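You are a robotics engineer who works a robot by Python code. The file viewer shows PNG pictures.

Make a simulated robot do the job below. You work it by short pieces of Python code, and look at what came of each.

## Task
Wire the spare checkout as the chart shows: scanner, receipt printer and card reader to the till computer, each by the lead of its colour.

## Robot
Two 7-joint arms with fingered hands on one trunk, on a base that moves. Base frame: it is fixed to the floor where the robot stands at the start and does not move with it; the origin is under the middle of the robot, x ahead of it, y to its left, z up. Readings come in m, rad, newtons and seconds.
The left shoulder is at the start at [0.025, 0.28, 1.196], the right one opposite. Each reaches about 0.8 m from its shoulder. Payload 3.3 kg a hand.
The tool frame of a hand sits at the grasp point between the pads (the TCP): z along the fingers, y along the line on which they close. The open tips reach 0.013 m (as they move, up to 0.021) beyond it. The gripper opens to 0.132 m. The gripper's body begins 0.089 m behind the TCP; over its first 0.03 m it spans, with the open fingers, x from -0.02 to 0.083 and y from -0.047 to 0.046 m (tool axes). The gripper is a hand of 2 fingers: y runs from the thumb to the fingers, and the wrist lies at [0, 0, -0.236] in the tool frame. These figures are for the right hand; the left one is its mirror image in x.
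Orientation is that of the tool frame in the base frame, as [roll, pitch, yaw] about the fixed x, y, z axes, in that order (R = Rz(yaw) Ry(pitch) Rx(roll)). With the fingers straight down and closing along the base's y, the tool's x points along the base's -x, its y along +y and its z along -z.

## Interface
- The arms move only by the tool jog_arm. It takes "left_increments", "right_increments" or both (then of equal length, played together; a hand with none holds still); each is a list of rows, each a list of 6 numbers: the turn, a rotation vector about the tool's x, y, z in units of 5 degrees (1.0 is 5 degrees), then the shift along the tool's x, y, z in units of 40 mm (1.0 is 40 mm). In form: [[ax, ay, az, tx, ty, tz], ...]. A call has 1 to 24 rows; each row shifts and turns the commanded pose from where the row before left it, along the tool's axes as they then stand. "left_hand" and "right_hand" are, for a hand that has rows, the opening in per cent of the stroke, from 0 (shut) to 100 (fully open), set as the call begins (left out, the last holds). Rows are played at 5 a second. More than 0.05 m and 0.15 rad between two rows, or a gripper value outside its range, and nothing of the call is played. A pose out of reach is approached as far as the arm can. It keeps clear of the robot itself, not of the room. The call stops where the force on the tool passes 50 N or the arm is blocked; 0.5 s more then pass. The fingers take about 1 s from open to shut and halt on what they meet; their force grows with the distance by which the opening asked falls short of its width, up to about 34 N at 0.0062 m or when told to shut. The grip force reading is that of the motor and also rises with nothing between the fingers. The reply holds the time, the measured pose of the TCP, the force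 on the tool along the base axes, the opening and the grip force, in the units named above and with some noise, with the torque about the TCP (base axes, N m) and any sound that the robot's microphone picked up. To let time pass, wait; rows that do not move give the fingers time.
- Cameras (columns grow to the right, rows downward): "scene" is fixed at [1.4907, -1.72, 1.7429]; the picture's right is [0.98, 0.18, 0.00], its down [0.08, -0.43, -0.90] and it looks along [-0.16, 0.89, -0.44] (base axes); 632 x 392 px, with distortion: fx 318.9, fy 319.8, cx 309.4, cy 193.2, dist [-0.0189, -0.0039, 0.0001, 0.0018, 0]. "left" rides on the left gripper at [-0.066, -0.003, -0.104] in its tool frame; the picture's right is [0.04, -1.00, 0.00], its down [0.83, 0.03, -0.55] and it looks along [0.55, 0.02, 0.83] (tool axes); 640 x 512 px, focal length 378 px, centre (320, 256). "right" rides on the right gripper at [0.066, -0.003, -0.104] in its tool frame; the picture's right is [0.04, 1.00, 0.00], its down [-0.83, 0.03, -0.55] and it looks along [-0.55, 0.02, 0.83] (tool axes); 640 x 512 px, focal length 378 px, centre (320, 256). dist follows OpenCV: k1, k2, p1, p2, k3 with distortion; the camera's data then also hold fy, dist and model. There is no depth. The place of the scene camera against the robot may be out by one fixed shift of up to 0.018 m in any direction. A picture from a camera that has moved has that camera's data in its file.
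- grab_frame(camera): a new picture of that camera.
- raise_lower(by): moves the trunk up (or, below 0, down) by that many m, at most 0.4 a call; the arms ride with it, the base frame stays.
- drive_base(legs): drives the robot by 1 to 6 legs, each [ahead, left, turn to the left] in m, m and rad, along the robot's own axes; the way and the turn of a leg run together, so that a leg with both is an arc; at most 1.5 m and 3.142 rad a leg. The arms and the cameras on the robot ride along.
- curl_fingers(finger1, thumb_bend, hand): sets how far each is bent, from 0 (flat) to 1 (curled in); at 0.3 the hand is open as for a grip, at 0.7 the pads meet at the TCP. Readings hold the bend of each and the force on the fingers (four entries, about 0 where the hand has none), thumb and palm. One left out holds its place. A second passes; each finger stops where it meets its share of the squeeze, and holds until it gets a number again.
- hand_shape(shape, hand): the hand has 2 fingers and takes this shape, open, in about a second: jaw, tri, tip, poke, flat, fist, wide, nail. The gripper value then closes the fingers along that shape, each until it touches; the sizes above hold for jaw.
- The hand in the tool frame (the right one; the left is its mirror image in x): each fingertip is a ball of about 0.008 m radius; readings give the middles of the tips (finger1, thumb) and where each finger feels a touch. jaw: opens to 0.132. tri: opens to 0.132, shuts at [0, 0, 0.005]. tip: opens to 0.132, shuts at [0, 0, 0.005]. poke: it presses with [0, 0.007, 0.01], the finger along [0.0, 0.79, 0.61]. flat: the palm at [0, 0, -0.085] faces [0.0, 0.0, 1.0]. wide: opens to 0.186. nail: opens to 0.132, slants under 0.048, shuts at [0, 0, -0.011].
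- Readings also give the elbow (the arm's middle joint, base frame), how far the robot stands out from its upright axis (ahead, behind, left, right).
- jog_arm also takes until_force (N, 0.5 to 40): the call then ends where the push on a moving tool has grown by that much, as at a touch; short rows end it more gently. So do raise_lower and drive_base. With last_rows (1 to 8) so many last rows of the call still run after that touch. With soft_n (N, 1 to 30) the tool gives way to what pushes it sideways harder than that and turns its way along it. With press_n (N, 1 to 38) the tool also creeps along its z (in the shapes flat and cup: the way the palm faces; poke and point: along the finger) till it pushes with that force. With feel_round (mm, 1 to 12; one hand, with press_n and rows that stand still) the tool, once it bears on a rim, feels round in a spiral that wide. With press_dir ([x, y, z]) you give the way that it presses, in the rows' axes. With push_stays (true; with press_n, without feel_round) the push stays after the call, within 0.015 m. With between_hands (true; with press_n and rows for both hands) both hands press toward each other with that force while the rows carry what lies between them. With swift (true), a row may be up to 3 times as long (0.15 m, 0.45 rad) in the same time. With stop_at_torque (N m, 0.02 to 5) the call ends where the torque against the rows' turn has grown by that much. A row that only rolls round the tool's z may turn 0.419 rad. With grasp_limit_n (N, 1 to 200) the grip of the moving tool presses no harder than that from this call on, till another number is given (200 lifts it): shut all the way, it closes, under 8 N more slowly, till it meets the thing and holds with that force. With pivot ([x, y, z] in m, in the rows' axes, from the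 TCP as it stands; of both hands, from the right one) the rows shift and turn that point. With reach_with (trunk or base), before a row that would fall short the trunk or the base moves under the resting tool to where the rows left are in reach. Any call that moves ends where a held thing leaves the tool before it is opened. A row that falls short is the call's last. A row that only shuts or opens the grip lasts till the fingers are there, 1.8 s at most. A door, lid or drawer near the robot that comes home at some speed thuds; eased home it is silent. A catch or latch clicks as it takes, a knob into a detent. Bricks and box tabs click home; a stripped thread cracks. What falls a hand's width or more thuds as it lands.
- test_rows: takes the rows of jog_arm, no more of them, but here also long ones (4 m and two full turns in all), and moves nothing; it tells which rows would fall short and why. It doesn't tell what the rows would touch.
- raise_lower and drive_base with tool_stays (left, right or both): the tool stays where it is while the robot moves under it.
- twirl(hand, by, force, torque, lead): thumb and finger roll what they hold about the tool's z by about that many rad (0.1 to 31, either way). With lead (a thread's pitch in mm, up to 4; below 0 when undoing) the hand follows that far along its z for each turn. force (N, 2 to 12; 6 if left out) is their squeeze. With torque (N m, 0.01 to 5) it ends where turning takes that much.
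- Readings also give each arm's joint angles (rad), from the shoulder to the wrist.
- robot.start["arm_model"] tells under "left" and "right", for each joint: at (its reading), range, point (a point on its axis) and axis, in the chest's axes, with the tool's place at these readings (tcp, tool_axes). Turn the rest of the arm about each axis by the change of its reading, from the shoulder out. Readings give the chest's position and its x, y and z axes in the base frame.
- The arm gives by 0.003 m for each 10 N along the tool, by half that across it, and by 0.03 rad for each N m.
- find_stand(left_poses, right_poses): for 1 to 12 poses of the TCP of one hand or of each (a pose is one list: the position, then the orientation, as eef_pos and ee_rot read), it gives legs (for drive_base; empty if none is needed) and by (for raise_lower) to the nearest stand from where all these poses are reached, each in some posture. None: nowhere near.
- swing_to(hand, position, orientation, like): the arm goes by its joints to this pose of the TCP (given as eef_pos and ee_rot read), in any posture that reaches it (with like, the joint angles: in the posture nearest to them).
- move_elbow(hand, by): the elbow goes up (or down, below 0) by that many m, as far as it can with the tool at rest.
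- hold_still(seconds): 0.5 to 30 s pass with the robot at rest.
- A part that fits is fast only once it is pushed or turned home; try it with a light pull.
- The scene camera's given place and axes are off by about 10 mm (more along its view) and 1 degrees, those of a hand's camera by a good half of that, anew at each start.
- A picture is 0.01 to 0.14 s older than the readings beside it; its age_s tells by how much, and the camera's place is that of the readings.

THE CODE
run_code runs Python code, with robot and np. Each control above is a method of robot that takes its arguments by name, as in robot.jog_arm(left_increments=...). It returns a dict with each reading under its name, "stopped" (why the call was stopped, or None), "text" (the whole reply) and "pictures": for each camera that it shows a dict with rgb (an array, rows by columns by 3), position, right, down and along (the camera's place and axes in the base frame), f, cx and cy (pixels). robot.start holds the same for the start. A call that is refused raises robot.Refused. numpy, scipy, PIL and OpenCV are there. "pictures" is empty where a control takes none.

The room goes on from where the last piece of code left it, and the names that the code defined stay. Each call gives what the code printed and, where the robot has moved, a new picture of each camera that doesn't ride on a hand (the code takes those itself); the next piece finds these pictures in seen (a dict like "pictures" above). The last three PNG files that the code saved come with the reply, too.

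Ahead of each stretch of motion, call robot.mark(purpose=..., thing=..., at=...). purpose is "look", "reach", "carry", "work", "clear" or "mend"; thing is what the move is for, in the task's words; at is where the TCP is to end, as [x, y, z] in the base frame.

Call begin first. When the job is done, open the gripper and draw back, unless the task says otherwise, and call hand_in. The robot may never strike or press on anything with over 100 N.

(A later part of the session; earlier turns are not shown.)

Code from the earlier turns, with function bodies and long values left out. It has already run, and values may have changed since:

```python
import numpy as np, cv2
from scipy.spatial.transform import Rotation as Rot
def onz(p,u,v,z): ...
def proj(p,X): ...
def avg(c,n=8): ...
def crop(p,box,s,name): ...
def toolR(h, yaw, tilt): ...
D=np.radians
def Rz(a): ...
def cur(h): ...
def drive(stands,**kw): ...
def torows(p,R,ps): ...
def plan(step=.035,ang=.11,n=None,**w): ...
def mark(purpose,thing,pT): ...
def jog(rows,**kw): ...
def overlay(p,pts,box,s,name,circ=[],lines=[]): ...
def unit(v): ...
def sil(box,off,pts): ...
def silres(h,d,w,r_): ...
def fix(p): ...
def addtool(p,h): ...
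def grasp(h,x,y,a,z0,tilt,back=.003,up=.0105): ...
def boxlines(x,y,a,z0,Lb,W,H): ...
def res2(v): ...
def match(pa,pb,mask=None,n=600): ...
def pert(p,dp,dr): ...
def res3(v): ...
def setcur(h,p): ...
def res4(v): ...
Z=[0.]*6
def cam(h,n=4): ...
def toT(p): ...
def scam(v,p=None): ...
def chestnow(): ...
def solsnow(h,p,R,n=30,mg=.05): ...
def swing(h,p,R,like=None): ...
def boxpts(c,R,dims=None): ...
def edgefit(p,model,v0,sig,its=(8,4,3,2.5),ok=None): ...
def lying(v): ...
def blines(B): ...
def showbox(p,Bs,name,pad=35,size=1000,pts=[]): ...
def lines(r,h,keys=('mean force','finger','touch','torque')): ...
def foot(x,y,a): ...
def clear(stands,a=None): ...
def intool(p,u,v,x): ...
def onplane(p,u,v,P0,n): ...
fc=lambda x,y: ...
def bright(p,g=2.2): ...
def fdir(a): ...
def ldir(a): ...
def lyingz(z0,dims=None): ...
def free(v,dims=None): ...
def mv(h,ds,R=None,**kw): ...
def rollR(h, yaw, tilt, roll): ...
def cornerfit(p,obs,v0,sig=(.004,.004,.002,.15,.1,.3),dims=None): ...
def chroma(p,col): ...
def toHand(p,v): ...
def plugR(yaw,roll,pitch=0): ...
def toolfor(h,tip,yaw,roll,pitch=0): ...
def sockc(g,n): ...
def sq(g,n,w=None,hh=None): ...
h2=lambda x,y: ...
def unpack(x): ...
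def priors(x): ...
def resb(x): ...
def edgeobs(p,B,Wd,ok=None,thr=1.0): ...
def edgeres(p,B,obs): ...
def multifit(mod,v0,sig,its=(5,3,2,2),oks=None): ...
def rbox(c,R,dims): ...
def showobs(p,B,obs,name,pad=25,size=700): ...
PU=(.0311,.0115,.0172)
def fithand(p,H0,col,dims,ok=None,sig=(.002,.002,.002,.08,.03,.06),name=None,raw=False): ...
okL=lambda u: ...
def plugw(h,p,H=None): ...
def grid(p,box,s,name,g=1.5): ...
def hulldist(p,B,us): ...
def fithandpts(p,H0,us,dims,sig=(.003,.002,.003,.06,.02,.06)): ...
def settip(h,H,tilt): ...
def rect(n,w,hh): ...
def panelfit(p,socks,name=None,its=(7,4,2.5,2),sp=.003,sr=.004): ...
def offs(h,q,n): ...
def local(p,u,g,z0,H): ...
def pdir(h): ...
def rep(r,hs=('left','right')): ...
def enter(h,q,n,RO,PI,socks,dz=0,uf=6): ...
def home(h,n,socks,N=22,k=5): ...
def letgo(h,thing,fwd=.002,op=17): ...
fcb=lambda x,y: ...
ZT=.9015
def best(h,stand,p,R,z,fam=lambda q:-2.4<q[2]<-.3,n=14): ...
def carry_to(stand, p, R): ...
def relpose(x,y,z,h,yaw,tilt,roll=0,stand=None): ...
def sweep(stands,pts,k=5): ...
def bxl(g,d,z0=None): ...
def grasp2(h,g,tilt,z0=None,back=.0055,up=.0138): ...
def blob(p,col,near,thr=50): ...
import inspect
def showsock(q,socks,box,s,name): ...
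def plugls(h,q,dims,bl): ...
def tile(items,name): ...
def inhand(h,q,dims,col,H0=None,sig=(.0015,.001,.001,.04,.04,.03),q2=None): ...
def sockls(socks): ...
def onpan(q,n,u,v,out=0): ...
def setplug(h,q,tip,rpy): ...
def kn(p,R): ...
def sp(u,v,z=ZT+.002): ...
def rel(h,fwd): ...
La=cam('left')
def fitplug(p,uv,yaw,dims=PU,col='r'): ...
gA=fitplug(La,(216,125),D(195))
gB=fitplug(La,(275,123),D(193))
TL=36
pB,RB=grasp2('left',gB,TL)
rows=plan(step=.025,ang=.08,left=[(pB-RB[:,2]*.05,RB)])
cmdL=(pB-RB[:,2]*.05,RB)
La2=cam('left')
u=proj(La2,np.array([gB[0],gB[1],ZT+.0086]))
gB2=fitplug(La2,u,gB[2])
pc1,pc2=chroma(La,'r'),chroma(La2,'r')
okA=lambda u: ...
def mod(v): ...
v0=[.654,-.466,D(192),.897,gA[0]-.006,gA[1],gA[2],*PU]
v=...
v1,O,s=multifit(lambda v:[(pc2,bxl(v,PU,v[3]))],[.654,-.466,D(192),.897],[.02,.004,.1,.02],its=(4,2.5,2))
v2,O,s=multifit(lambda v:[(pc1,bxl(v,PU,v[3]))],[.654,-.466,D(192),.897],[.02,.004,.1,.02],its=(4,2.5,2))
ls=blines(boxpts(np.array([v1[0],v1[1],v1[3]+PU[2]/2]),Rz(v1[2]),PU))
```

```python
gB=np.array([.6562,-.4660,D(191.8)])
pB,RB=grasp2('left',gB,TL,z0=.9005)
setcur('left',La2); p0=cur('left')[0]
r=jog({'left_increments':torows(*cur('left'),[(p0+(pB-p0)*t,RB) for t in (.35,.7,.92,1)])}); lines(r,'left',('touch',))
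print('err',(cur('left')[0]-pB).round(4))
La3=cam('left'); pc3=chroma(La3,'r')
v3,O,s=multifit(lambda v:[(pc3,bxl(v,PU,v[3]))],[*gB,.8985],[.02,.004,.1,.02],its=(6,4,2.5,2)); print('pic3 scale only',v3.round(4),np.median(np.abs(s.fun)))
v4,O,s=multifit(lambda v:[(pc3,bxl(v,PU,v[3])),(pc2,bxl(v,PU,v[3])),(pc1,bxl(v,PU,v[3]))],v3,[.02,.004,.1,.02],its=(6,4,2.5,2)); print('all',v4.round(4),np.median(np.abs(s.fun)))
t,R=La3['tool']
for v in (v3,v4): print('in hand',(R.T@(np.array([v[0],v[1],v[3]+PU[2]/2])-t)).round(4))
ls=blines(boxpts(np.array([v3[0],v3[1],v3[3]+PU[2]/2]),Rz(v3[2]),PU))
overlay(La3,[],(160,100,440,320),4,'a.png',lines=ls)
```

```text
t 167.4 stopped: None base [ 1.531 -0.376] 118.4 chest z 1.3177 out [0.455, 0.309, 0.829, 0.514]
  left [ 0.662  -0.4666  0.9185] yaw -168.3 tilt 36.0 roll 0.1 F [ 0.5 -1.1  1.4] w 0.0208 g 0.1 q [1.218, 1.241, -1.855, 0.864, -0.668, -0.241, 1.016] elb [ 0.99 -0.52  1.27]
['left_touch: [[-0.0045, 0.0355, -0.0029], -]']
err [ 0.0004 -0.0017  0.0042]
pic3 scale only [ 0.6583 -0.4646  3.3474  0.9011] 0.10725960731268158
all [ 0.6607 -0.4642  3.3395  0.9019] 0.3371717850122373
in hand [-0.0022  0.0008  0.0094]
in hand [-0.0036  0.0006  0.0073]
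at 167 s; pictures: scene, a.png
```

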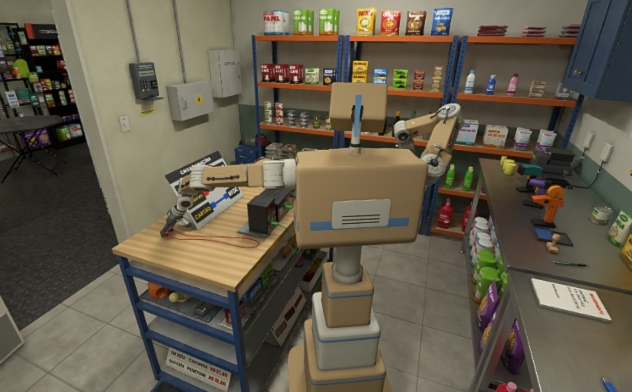

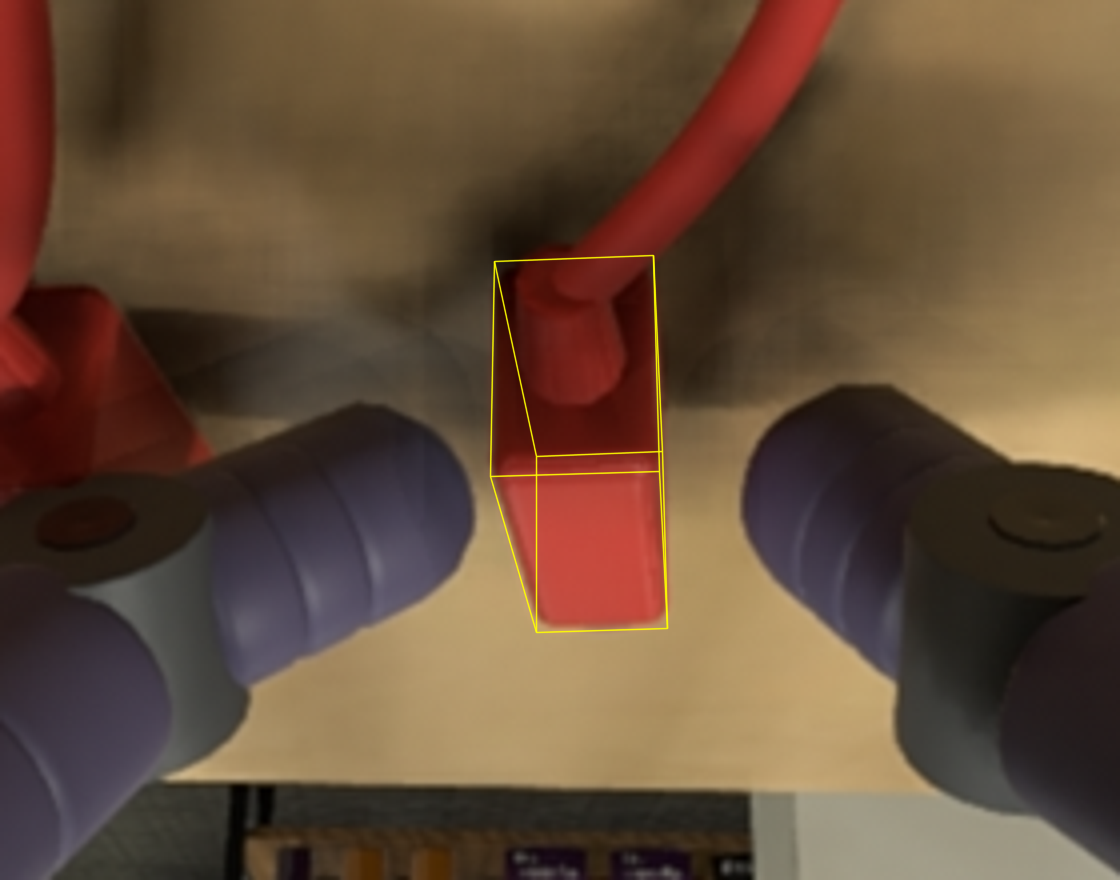

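```python
setcur('left',La3); t,R=La3['tool']
d=R@np.array([-.0034,.0003,.0013])
r=mv('left',[d*.5,d],left_hand=12.5); lines(r,'left',('touch',))
La4=cam('left'); pc4=chroma(La4,'r')
v3,O,s=multifit(lambda v:[(pc4,bxl(v,PU,v[3]))],v3,[.02,.004,.1,.02],its=(6,4,2.5,2)); print('scale only',v3.round(4),np.median(np.abs(s.fun)))
t,R=La4['tool']; print('in hand',(R.T@(np.array([v3[0],v3[1],v3[3]+PU[2]/2])-t)).round(4))
ls=blines(boxpts(np.array([v3[0],v3[1],v3[3]+PU[2]/2]),Rz(v3[2]),PU))
overlay(La4,[],(100,100,440,320),3.5,'a.png',lines=ls)
```

```text
t 168.3 stopped: None base [ 1.531 -0.376] 118.4 chest z 1.3183 out [0.454, 0.309, 0.827, 0.514]
  left [ 0.665  -0.4664  0.9181] yaw -168.0 tilt 36.2 roll 0.4 F [-0.7 -1.3  8.3] w 0.0154 g 0.1 q [1.213, 1.246, -1.852, 0.88, -0.665, -0.253, 1.026] elb [ 0.99 -0.52  1.27]
['left_touch: [[-0.0048, 0.0337, -0.0033], -]']
scale only [ 0.6612 -0.4666  3.5023  0.9002] 0.4542732070639319
in hand [-0.0008 -0.0004  0.0095]
at 168 s; pictures: scene, a.png
```

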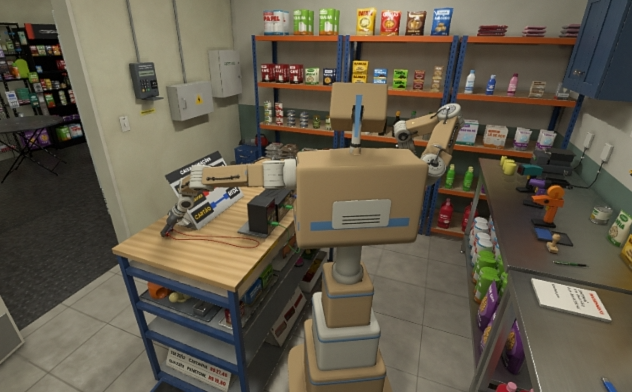

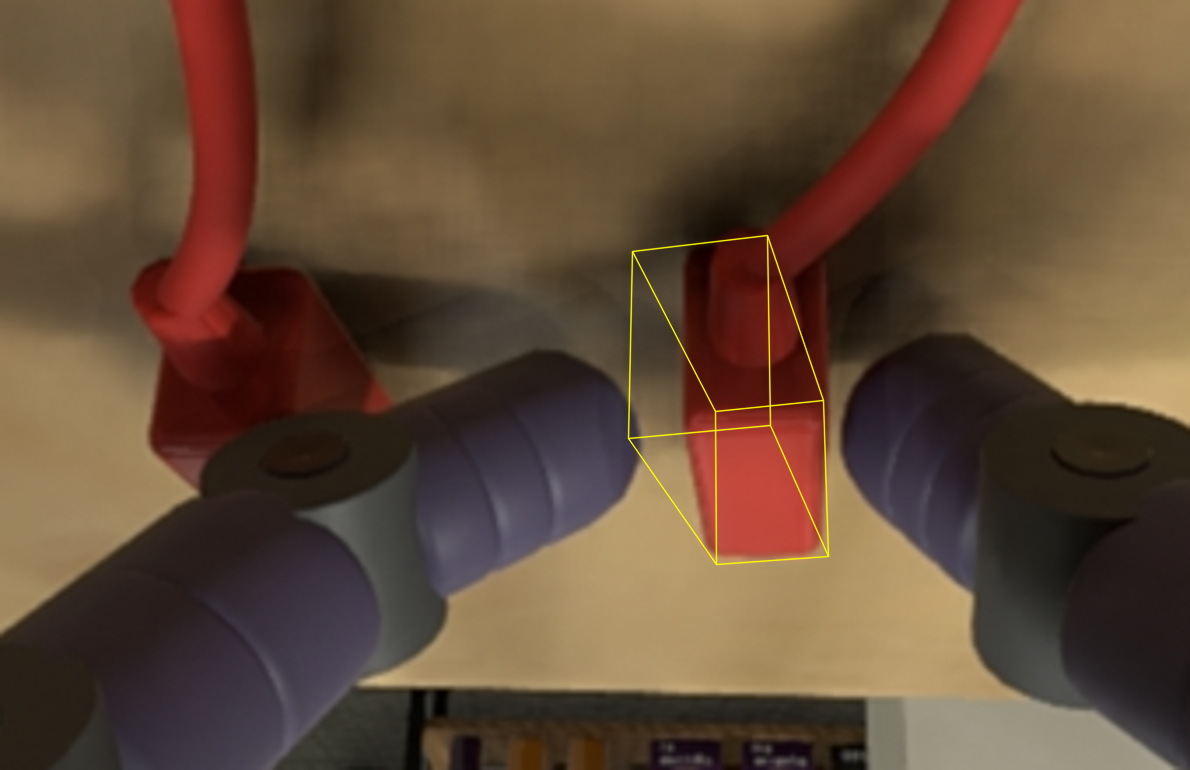

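```python
setcur('left',La4); t,R=La4['tool']
Rn=Rot.from_rotvec(fdir(gB[2])*D(-6.5)).as_matrix()@R
r=jog({'left_increments':torows(t,R,[(t+np.array([0,0,-.0008])+fdir(gB[2])*.0005,Rn)])}); lines(r,'left',('touch',))
La4=cam('left'); pc4=chroma(La4,'r')
v3,O,s=multifit(lambda v:[(pc4,bxl(v,PU,v[3]))],[.6583,-.4660,D(191.8),.9011],[.002,.002,.03,.002],its=(5,3,2.5,2)); print('fit',v3.round(4),np.median(np.abs(s.fun)))
t,R=La4['tool']; print('in hand',(R.T@(np.array([v3[0],v3[1],v3[3]+PU[2]/2])-t)).round(4))
ls=blines(boxpts(np.array([v3[0],v3[1],v3[3]+PU[2]/2]),Rz(v3[2]),PU))
overlay(La4,[],(100,100,440,320),3.5,'a.png',lines=ls)
```

```text
t 169.1 stopped: None base [ 1.531 -0.376] 118.4 chest z 1.3173 out [0.454, 0.309, 0.826, 0.514]
  left [ 0.6646 -0.4654  0.9174] yaw -168.1 tilt 36.7 roll 6.2 F [ 1.4 -1.   5.5] w 0.0179 g 0.0 q [1.166, 1.316, -1.829, 0.956, -0.553, -0.23, 1.068] elb [ 0.99 -0.55  1.28]
['left_touch: [-, [-0.0048, -0.0189, 0.014]]']
fit [ 0.6594 -0.4657  3.4193  0.9005] 0.20869422464535514
in hand [-0.0008  0.0016  0.0082]
at 169 s; pictures: scene, a.png
```

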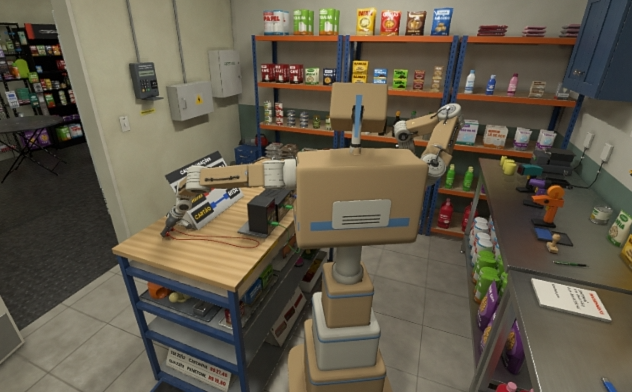

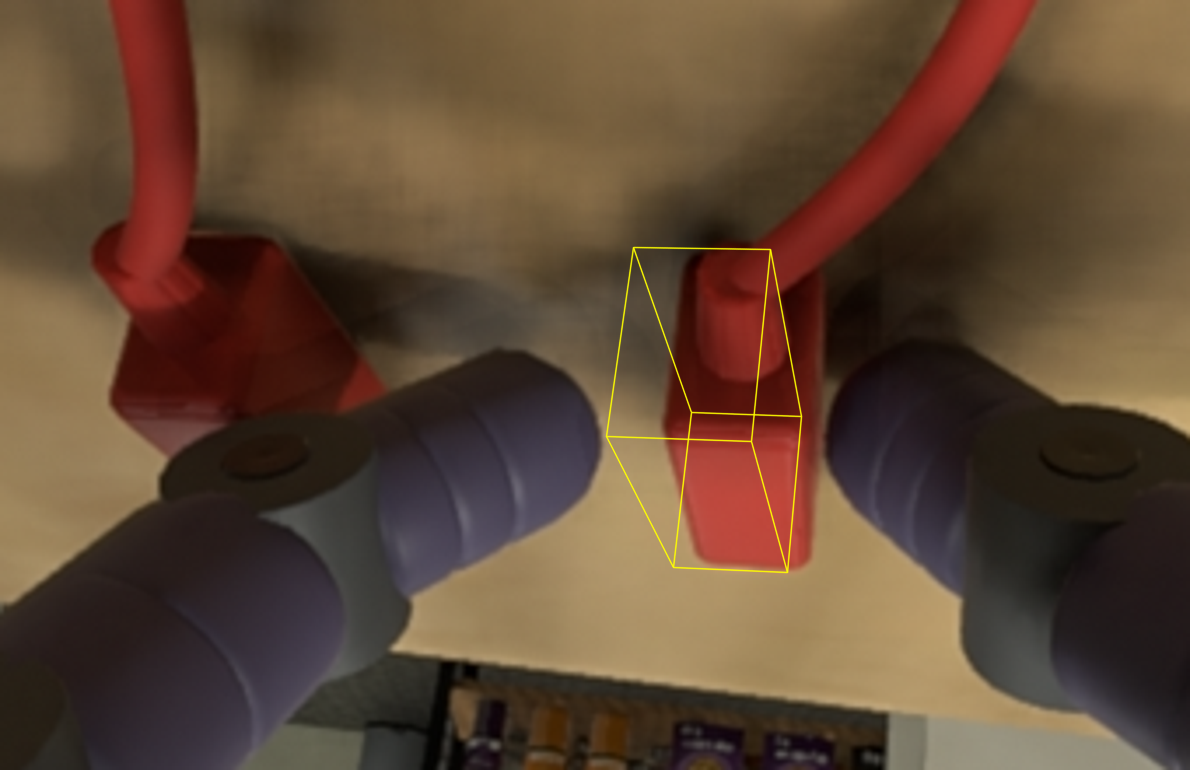

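```python
v3,O,s=multifit(lambda v:[(pc4,bxl(v,PU,v[3]))],[.6593,-.4677,D(190.5),.9015],[.003,.002,.03,.0003],its=(5,3,2.5,2)); print('fit',v3.round(4),np.median(np.abs(s.fun)))
t,R=La4['tool']; cin=R.T@(np.array([v3[0],v3[1],v3[3]+PU[2]/2])-t); print('in hand',cin.round(4),'TCP behind centre',((v3[:2]-t[:2])@fdir(v3[2])[:2]).round(4))
ls=blines(boxpts(np.array([v3[0],v3[1],v3[3]+PU[2]/2]),Rz(v3[2]),PU))
overlay(La4,[],(100,100,440,320),3,'a.png',lines=ls)
if abs(cin[0])<.003 and cin[2]<.0105:
    r=jog({'left_increments':[Z]},left_hand=0); lines(r,'left',('touch','finger'))
    La5=cam('left'); crop(La5,(100,100,440,320),3,'b.png')
```

```text
fit [ 0.6586 -0.469   3.3519  0.8999] 0.13273133124228842
in hand [ 0.0003 -0.0015  0.0093] TCP behind centre 0.0057
t 170.5 stopped: None base [ 1.531 -0.376] 118.4 chest z 1.317 out [0.455, 0.309, 0.823, 0.513]
  left [ 0.664  -0.464   0.9156] yaw -168.2 tilt 36.5 roll 6.3 F [-0.5  1.5  1.8] w 0.0094 g 31.5 q [1.164, 1.318, -1.831, 0.962, -0.548, -0.23, 1.068] elb [ 0.99 -0.55  1.27]
['left_finger forces: [30.9, 0.1, 0.0, 0.0, 32.3, 0.0]', 'left_fingertips: [[-0.0008, 0.0104, 0.0038], [0.0003, -0.0104, 0.0032]]', 'left_touch: [[0.0002, 0.0063, 0.0039], [0.0002, -0.006, 0.0045]]']
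at 170 s; pictures: scene, a.png, b.png
```

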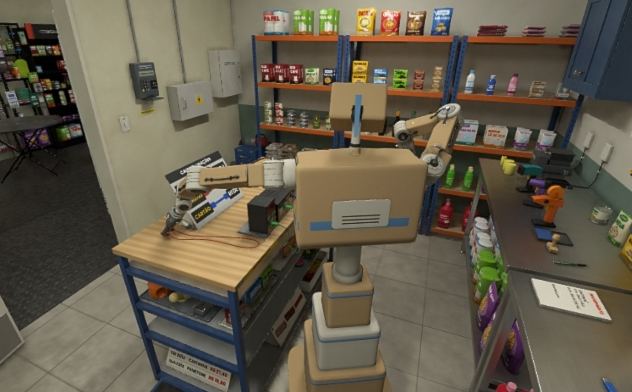

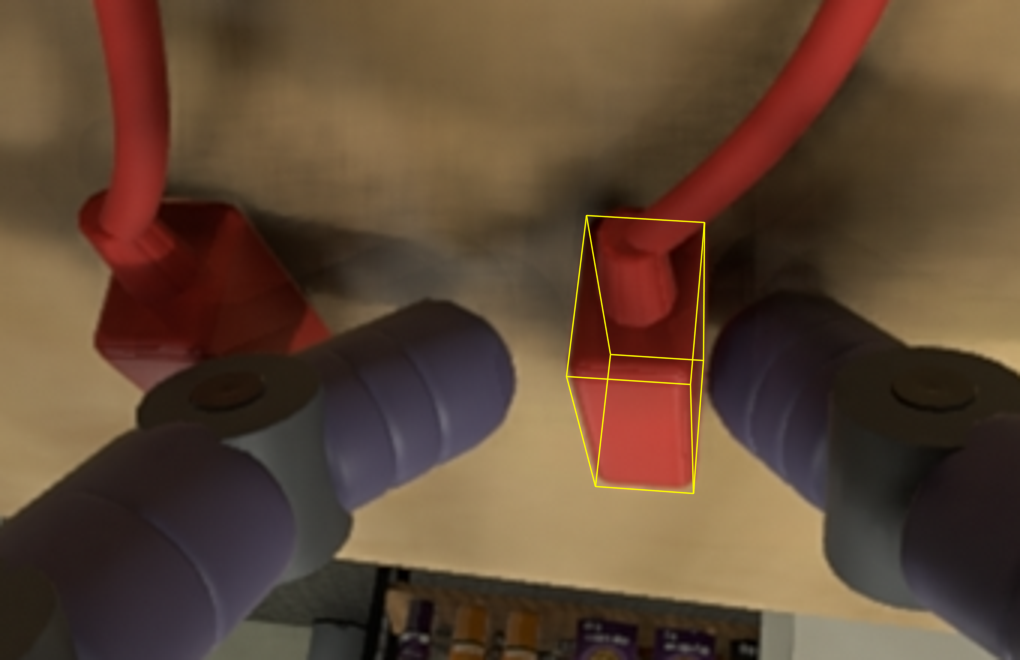

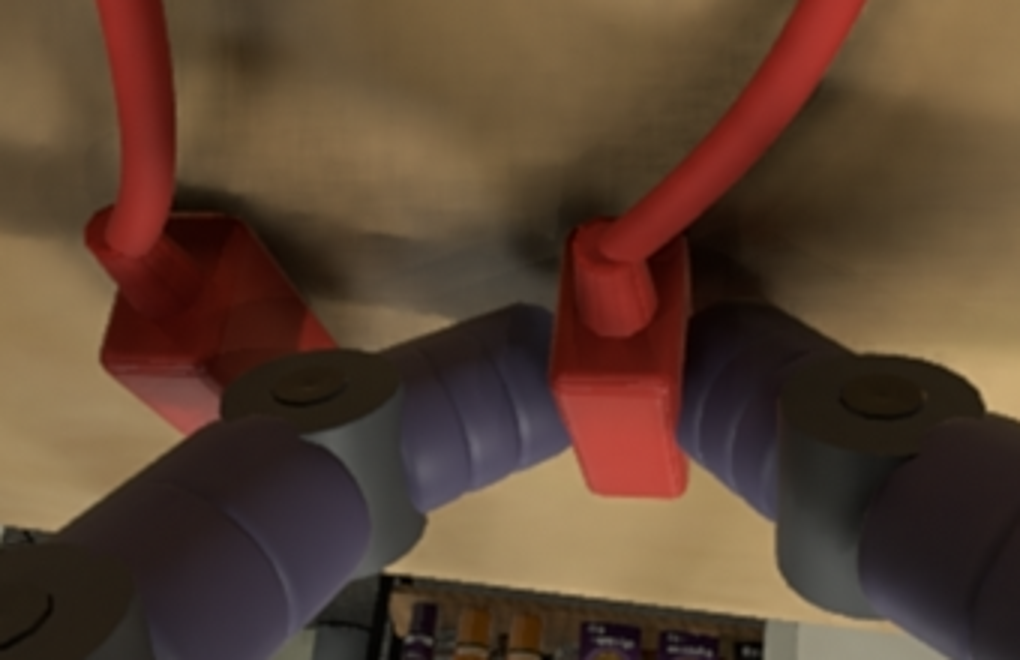

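```python
p,R=cur('left')
P1=(np.array([.86,-.55,1.02]),toolR('left',D(190),D(36)))
w=[(p+np.array([.004,0,.015]),R),(p+np.array([.04,-.012,.06]),R),P1]
rows=plan(step=.03,ang=.08,left=w); print(robot.test_rows(**rows)['text'].split('\n')[0])
SM=(1.52,-.50,D(172)); S2=(1.538,-.60,D(232))
for st in [(1.535,-.42,D(140)),(1.53,-.46,D(156)),SM]: print(best('left',st,*P1,1.32,n=6))
clear([SM,S2])
mark('carry','red lead',P1[0])
r=jog(rows)
La5=cam('left'); crop(La5,(0,0,640,512),1.5,'b.png')
S=avg('scene',4); crop(S,(140,150,400,290),5,'a.png')
```

```text
every row is in reach
(array([ 1.51,  1.13, -1.66,  1.8 , -1.42, -0.68,  1.53]), array([ 1.06, -0.72,  1.31]), np.float64(0.05))
(array([ 1.44,  0.53, -1.49,  1.26, -1.35, -0.72,  1.23]), array([ 1.1 , -0.71,  1.29]), np.float64(0.11))
(array([ 1.16, -0.06, -0.78,  0.72, -0.63, -1.23, -0.03]), array([ 1.19, -0.7 ,  1.22]), np.float64(0.34))
[-0.06  0.11  0.94] {'table': -0.012, 'trolley': 0.047}
[0.02 0.1  1.05] {'table': -0.001, 'trolley': 0.031}
t 172.8 stopped: None base [ 1.531 -0.376] 118.4 chest z 1.3207 out [0.455, 0.309, 0.693, 0.513]
  left [ 0.8608 -0.5524  1.0197] yaw -169.9 tilt 36.0 roll 0.3 F [ 0.6 -0.3 -0.1] w 0.0097 g 15.3 q [1.382, 2.03, -1.674, 2.197, -1.157, -0.71, 1.344] elb [ 1.08 -0.71  1.34]
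at 173 s; pictures: scene, b.png, a.png
```

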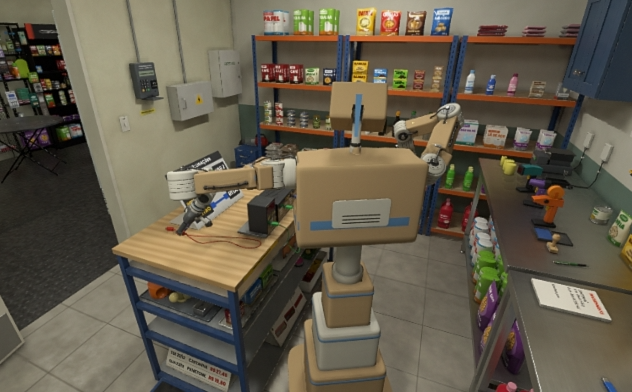

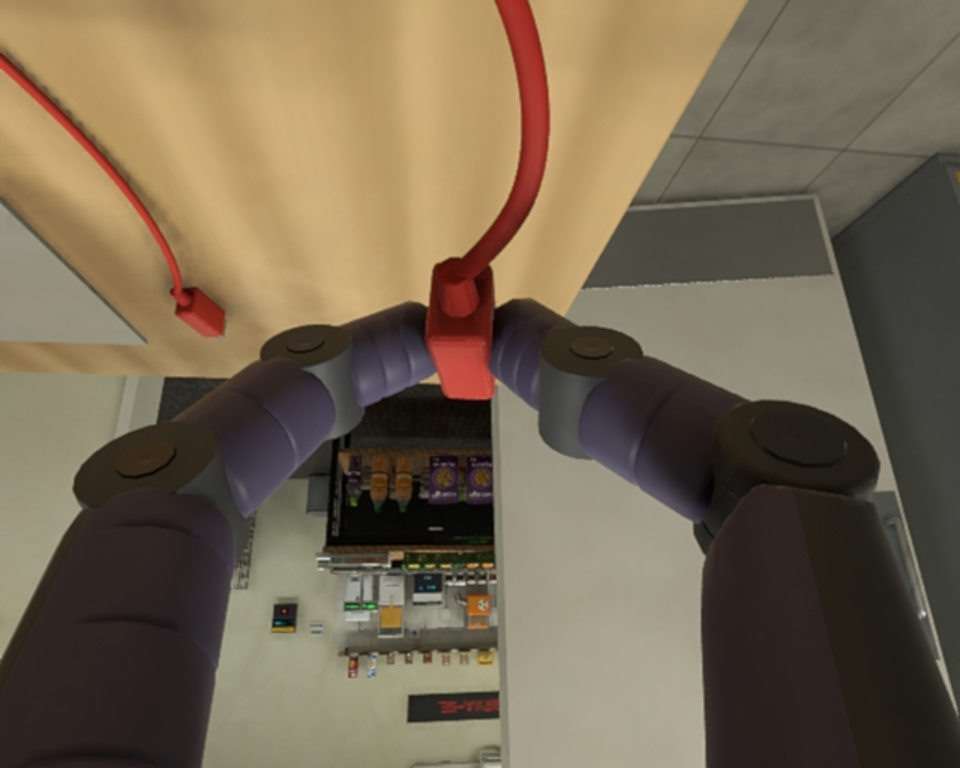

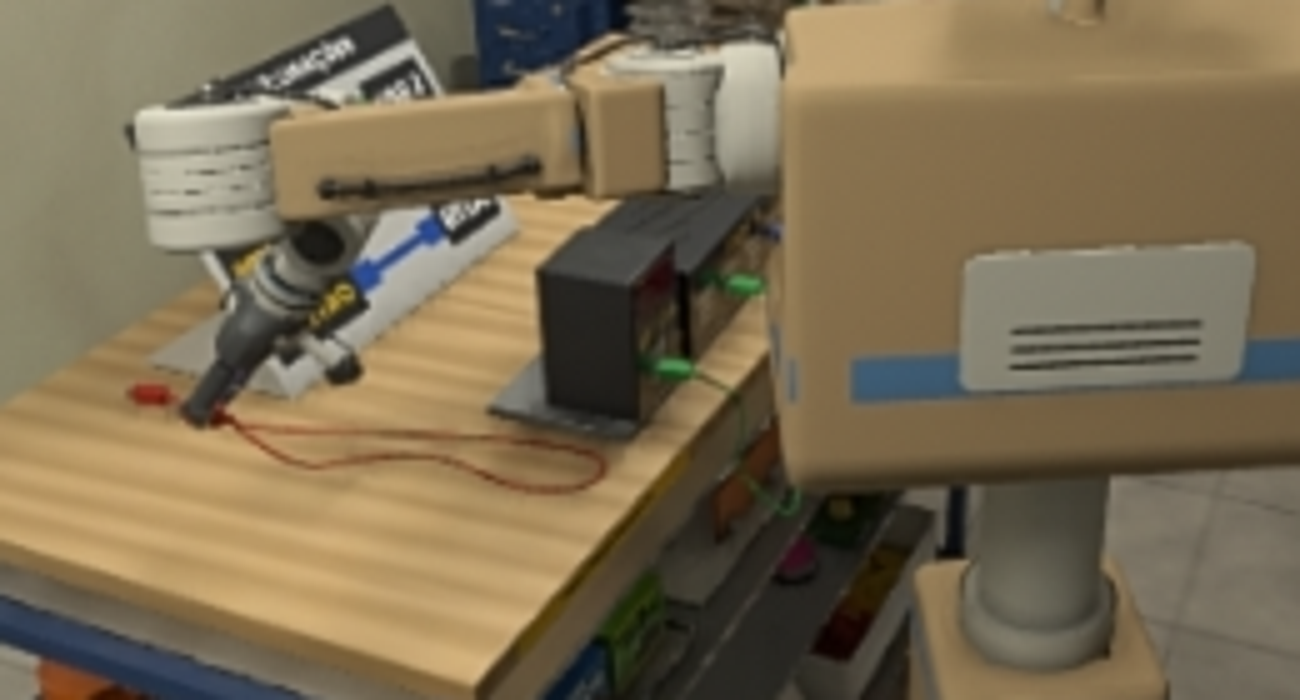

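```python
SM=(1.572,-.43,D(168)); S2=(1.552,-.58,D(232))
clear([SM,S2]); print(best('left',SM,*P1,1.32,n=6))
sweep([SM],[cur('right')[0]],5)
mark('carry','red lead',P1[0])
r=drive([SM],tool_stays='left')
```

```text
[-0.07  0.02  0.87] {'table': 0.014, 'trolley': 0.123}
[0.07 0.14 1.12] {'table': 0.017, 'trolley': 0.05}
(array([ 1.1 ,  0.13, -0.59,  0.77, -0.51, -1.2 , -0.32]), array([ 1.22, -0.66,  1.21]), np.float64(0.54))
   [1.61 0.2  1.13]
   [1.51 0.19 1.13]
   [1.42 0.17 1.13]
   [1.33 0.12 1.13]
   [1.25 0.07 1.13]
t 180.3 stopped: None base [ 1.571 -0.433] 167.4 chest z 1.3168 out [0.695, 0.299, 0.333, 0.517]
  left [ 0.8545 -0.5389  1.0211] yaw -170.7 tilt 36.0 roll 0.3 F [ 0.7 -0.3  0.5] w 0.0087 g 15.5 q [1.506, 0.017, -1.667, 0.347, -0.977, -0.335, 0.654] elb [ 1.21 -0.61  1.3 ]
  right [1.2624 0.0764 1.127 ] yaw 112.7 tilt 34.6 roll 0.5 F [-0.7  0.2  0.2] w 0.0242 g 0.1 q [2.288, 0.663, -2.288, 2.114, -1.473, -0.129, 2.25] elb [1.46 0.05 1.46]
at 180 s; pictures: scene
```

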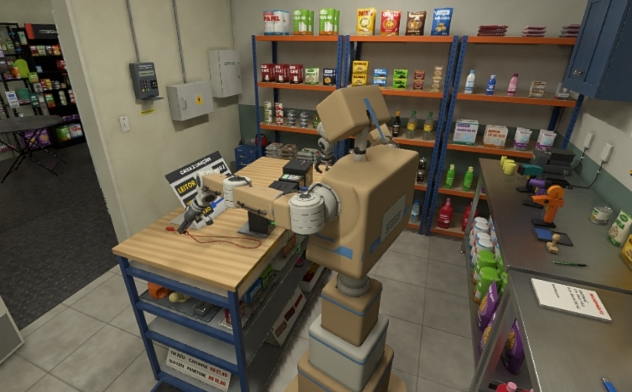

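```python
PL_=relpose(.42,.23,1.02,'left',0,36); print(PL_[0])
rows=plan(step=.04,ang=.1,left=[PL_]); print(robot.test_rows(**rows)['text'].split('\n')[0])
clear([S2]); sweep([S2],[PL_[0],cur('right')[0]],6)
mark('carry','red lead',relpose(.42,.23,1.02,'left',0,36,stand=S2)[0])
r=jog(rows)
S=avg('scene',4); crop(S,(140,150,400,330),5,'a.png')
```

```text
[ 1.1108 -0.5658  1.02  ]
every row is in reach
[0.07 0.14 1.13] {'table': 0.017, 'trolley': 0.05}
   [ 1.13 -0.67  1.02] [ 1.16 -0.01  1.13]
   [ 1.17 -0.77  1.02] [ 1.07 -0.12  1.13]
   [ 1.22 -0.86  1.02] [ 1.01 -0.24  1.13]
   [ 1.29 -0.94  1.02] [ 0.97 -0.37  1.13]
   [ 1.38 -1.01  1.02] [ 0.95 -0.5   1.13]
   [ 1.47 -1.05  1.02] [ 0.96 -0.64  1.13]
t 182.5 stopped: None base [ 1.571 -0.433] 167.4 chest z 1.3149 out [0.455, 0.299, 0.48, 0.516]
  left [ 1.1152 -0.567   1.018 ] yaw 167.7 tilt 35.9 roll 0.0 F [-0.6 -0.4 -0.5] w 0.0096 g 15.8 q [1.789, 0.552, -2.032, 2.306, -1.295, -0.716, 1.745] elb [ 1.21 -0.77  1.36]
at 183 s; pictures: scene, a.png
```

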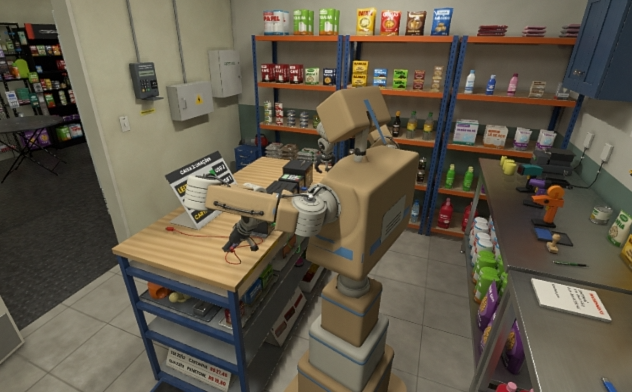

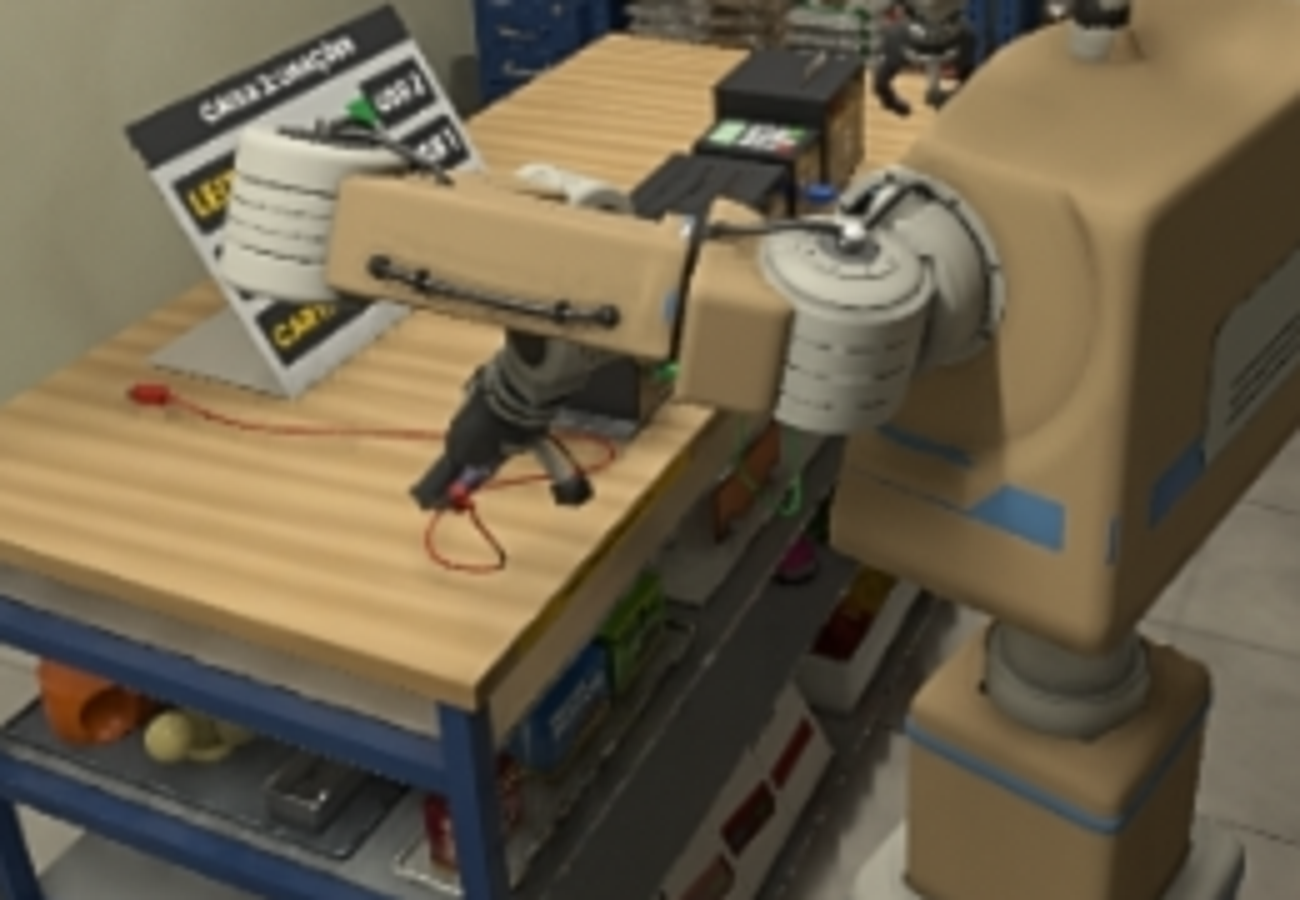

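```python
mark('reach','red lead',np.array([.78,-.50,.915]))
r=drive([S2])
S=avg('scene',6); crop(S,(140,200,340,330),6.5,'a.png')
Rb=cam('right'); crop(Rb,(0,0,640,512),1.5,'b.png')
```

```text
t 185.9 stopped: None base [ 1.549 -0.579] -127.8 chest z 1.3135 out [0.455, 0.301, 0.482, 0.517]
  left [ 1.4829 -1.0487  1.0185] yaw -128.0 tilt 35.9 roll 0.0 F [-0.7  0.8  0.3] w 0.0087 g 14.8 q [1.789, 0.562, -2.028, 2.307, -1.286, -0.716, 1.724] elb [ 1.71 -1.05  1.36]
  right [ 0.9638 -0.6447  1.1273] yaw 177.3 tilt 34.5 roll 0.4 F [0.1 0.4 0. ] w 0.0242 g 0.1 q [2.293, 0.663, -2.286, 2.108, -1.475, -0.122, 2.243] elb [ 1.07 -0.48  1.46]
   HEARD thud, thud
at 188 s; pictures: scene, a.png, b.png
```

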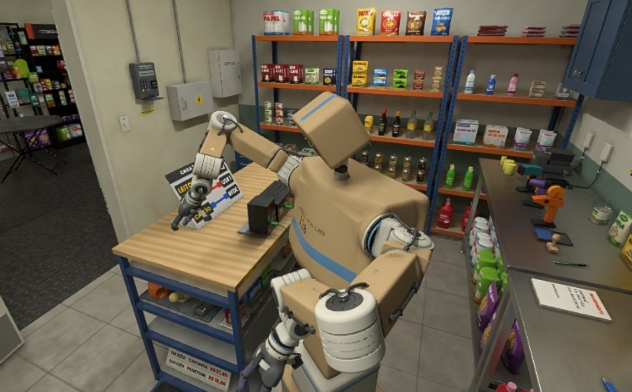

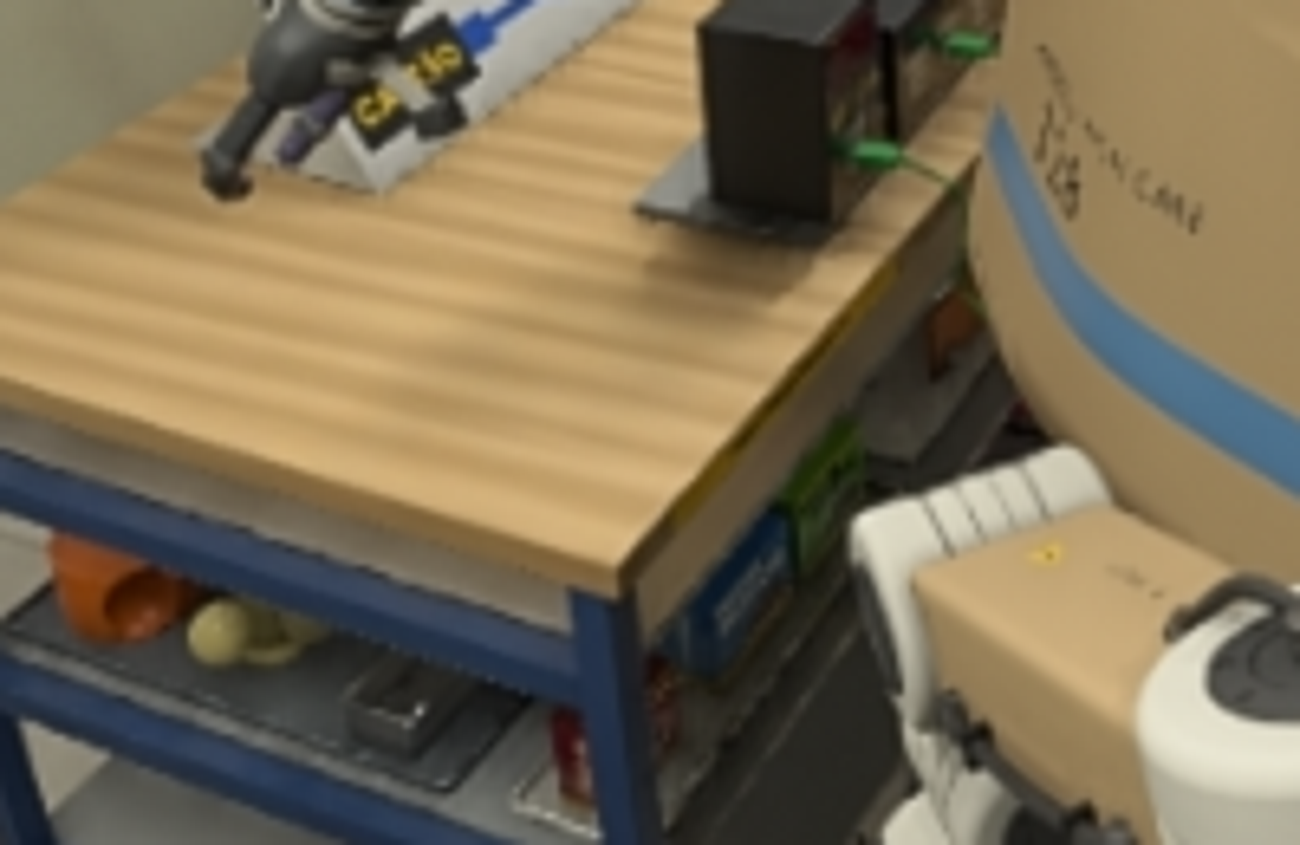

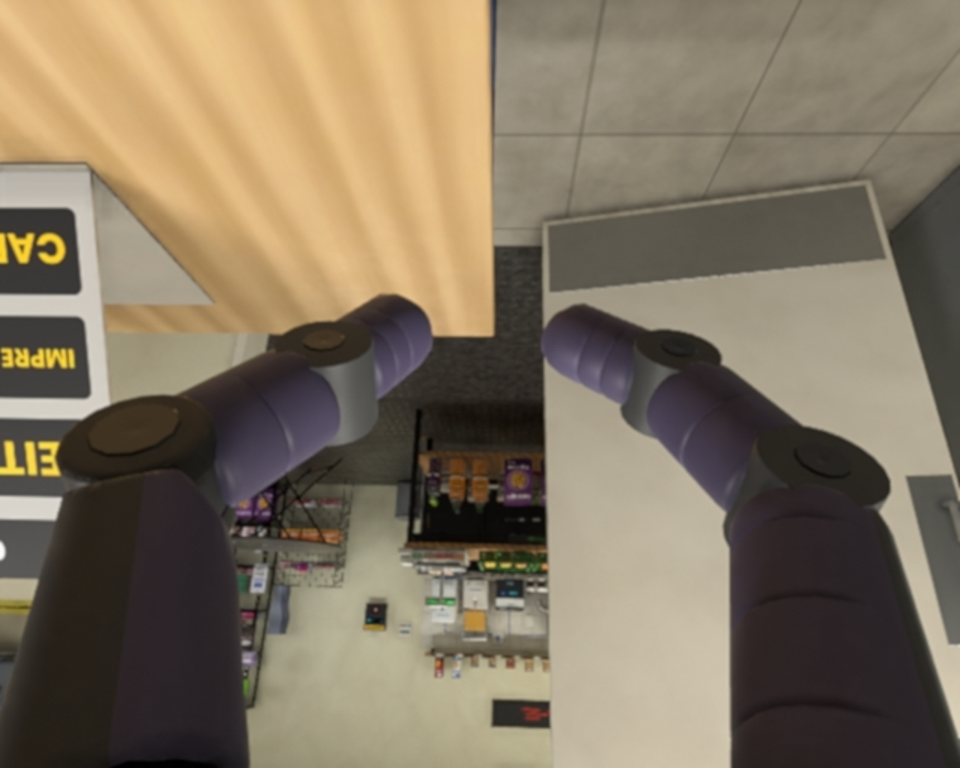

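```python
print(r['text'])
La=cam('left'); crop(La,(0,0,640,512),2,'b.png')
crop(bright(S,1.5),(160,290,400,392),5.5,'a.png')
```

```text
t: 185.9
left_eef_pos: [1.258, -1.31, 1.0185]
left_ee_rot: [3.141, -0.627, -2.424]
left_contact_force: [-0.5, 0.9, 0.3]
left_wrist_torque: [0.01, 0.0, -0.02]
left_width: 0.0087
left_gripper_force: 14.8
left_shape: jaw
left_bend: [0.68, 0.67]
left_finger forces: [13.7, 0.0, 0.0, 0.0, 13.6, 0.0]
left_fingertips: [[0.0002, 0.0105, 0.0048], [0.0001, -0.011, 0.004]]
left_touch: [[-0.0002, 0.0062, 0.0055], [0.0002, -0.0061, 0.0039]]
left_joint angles: [1.789, 0.562, -2.028, 2.307, -1.286, -0.716, 1.724]
left_elbow: [1.4816, -1.3561, 1.3582]
right_eef_pos: [0.8246, -0.8152, 1.1273]
right_ee_rot: [3.133, 0.602, -0.242]
right_contact_force: [0.2, 0.4, 0.0]
right_wrist_torque: [0.02, -0.04, -0.03]
right_width: 0.0242
right_gripper_force: 0.1
right_shape: jaw
right_bend: [0.63, 0.62]
right_finger forces: [0.1, 0.1, 0.0, 0.0, 0.0, 0.1]
right_fingertips: [[0.0, 0.0202, 0.0055], [0.0, -0.0201, 0.005]]
right_joint angles: [2.293, 0.663, -2.286, 2.108, -1.475, -0.122, 2.243]
right_elbow: [0.9611, -0.6708, 1.4638]
trunk travel left (down, up): [-0.596, 0.165]
robot x, y, heading: [1.412, -0.8611, -2.42]
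stands out: [0.455, 0.301, 0.482, 0.517]
chest position: [1.4107, -0.8628, 1.3135]
chest axes: [[-0.7518, -0.6593, -0.0086], [0.6593, -0.7519, 0.0008], [-0.007, -0.0051, 1.0]]
heard: thud, thud
at 192 s; pictures: b.png, a.png
```

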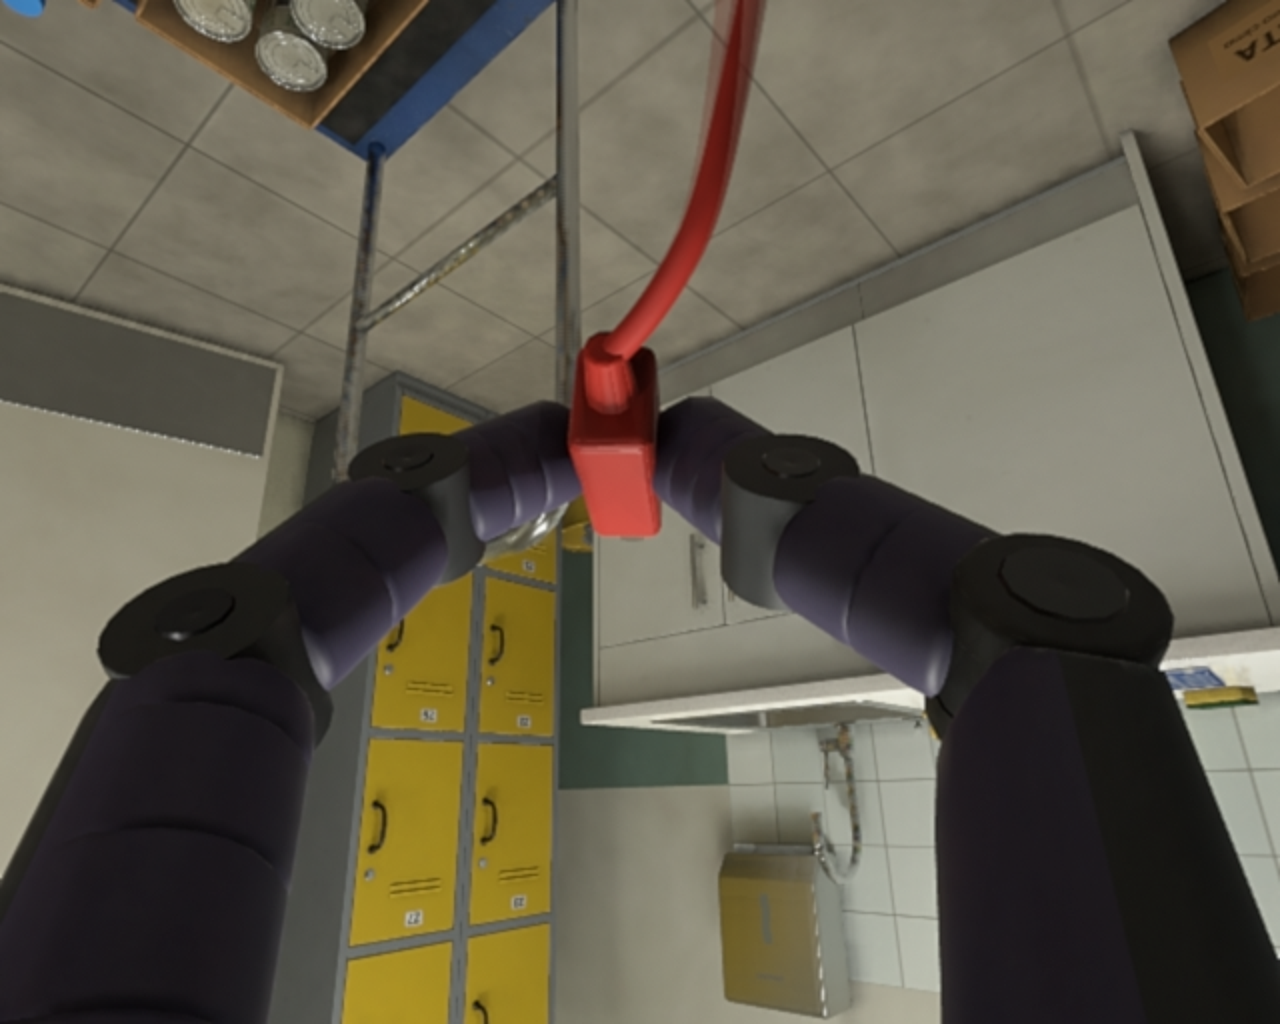

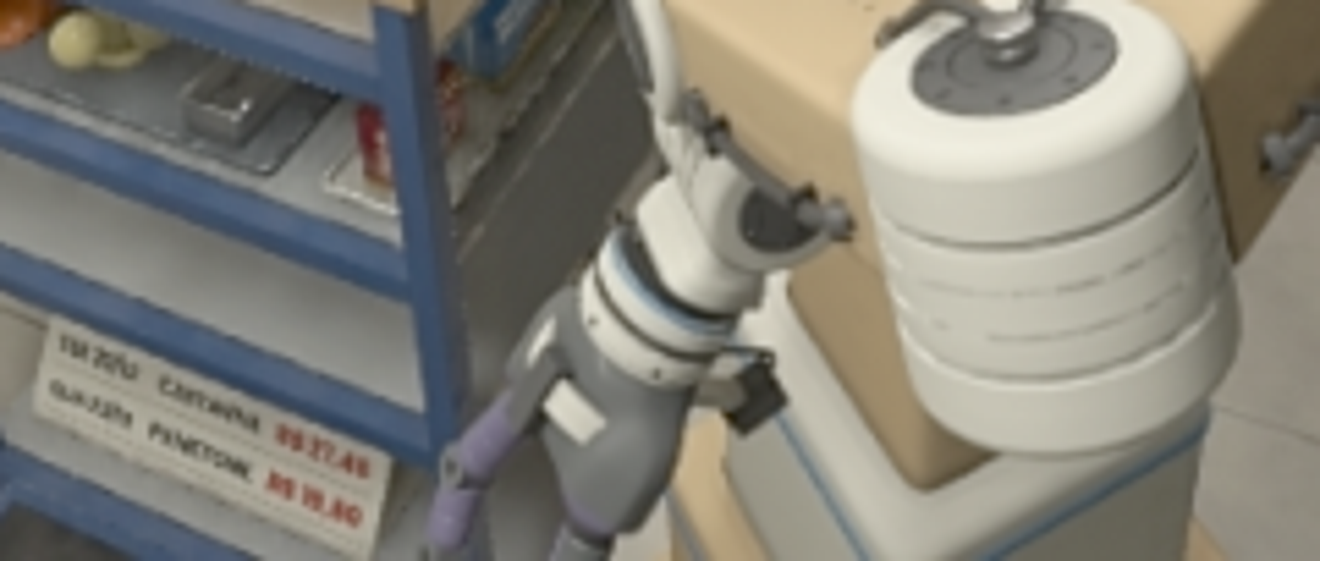

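```python
import time
def cab(p,row=5):
    a=p['rgb'].astype(float)[row-3:row+4].mean(0); m=(a[:,0]-a[:,1])>45; m[:250]=0; m[480:]=0
    i=np.nonzero(m)[0]; return (round(i.mean(),1),len(i)) if len(i) else None
o=[]
for i in range(14):
    g=robot.grab_frame(camera='left'); o.append((g.get('t'),cab(g['pictures']['left'])))
print(o)
S=avg('scene',2); crop(bright(S,1.3),(0,0,632,392),2,'a.png')
```

```text
[(None, (np.float64(365.0), 9)), (None, (np.float64(360.5), 12)), (None, (np.float64(350.0), 11)), (None, (np.float64(340.0), 13)), (None, (np.float64(332.5), 14)), (None, (np.float64(330.5), 14)), (None, (np.float64(333.0), 13)), (None, (np.float64(340.5), 14)), (None, (np.float64(348.0), 13)), (None, (np.float64(357.5), 12)), (None, (np.float64(363.5), 12)), (None, (np.float64(364.5), 12)), (None, (np.float64(359.0), 11)), (None, (np.float64(350.5), 12))]
at 199 s; pictures: a.png
```

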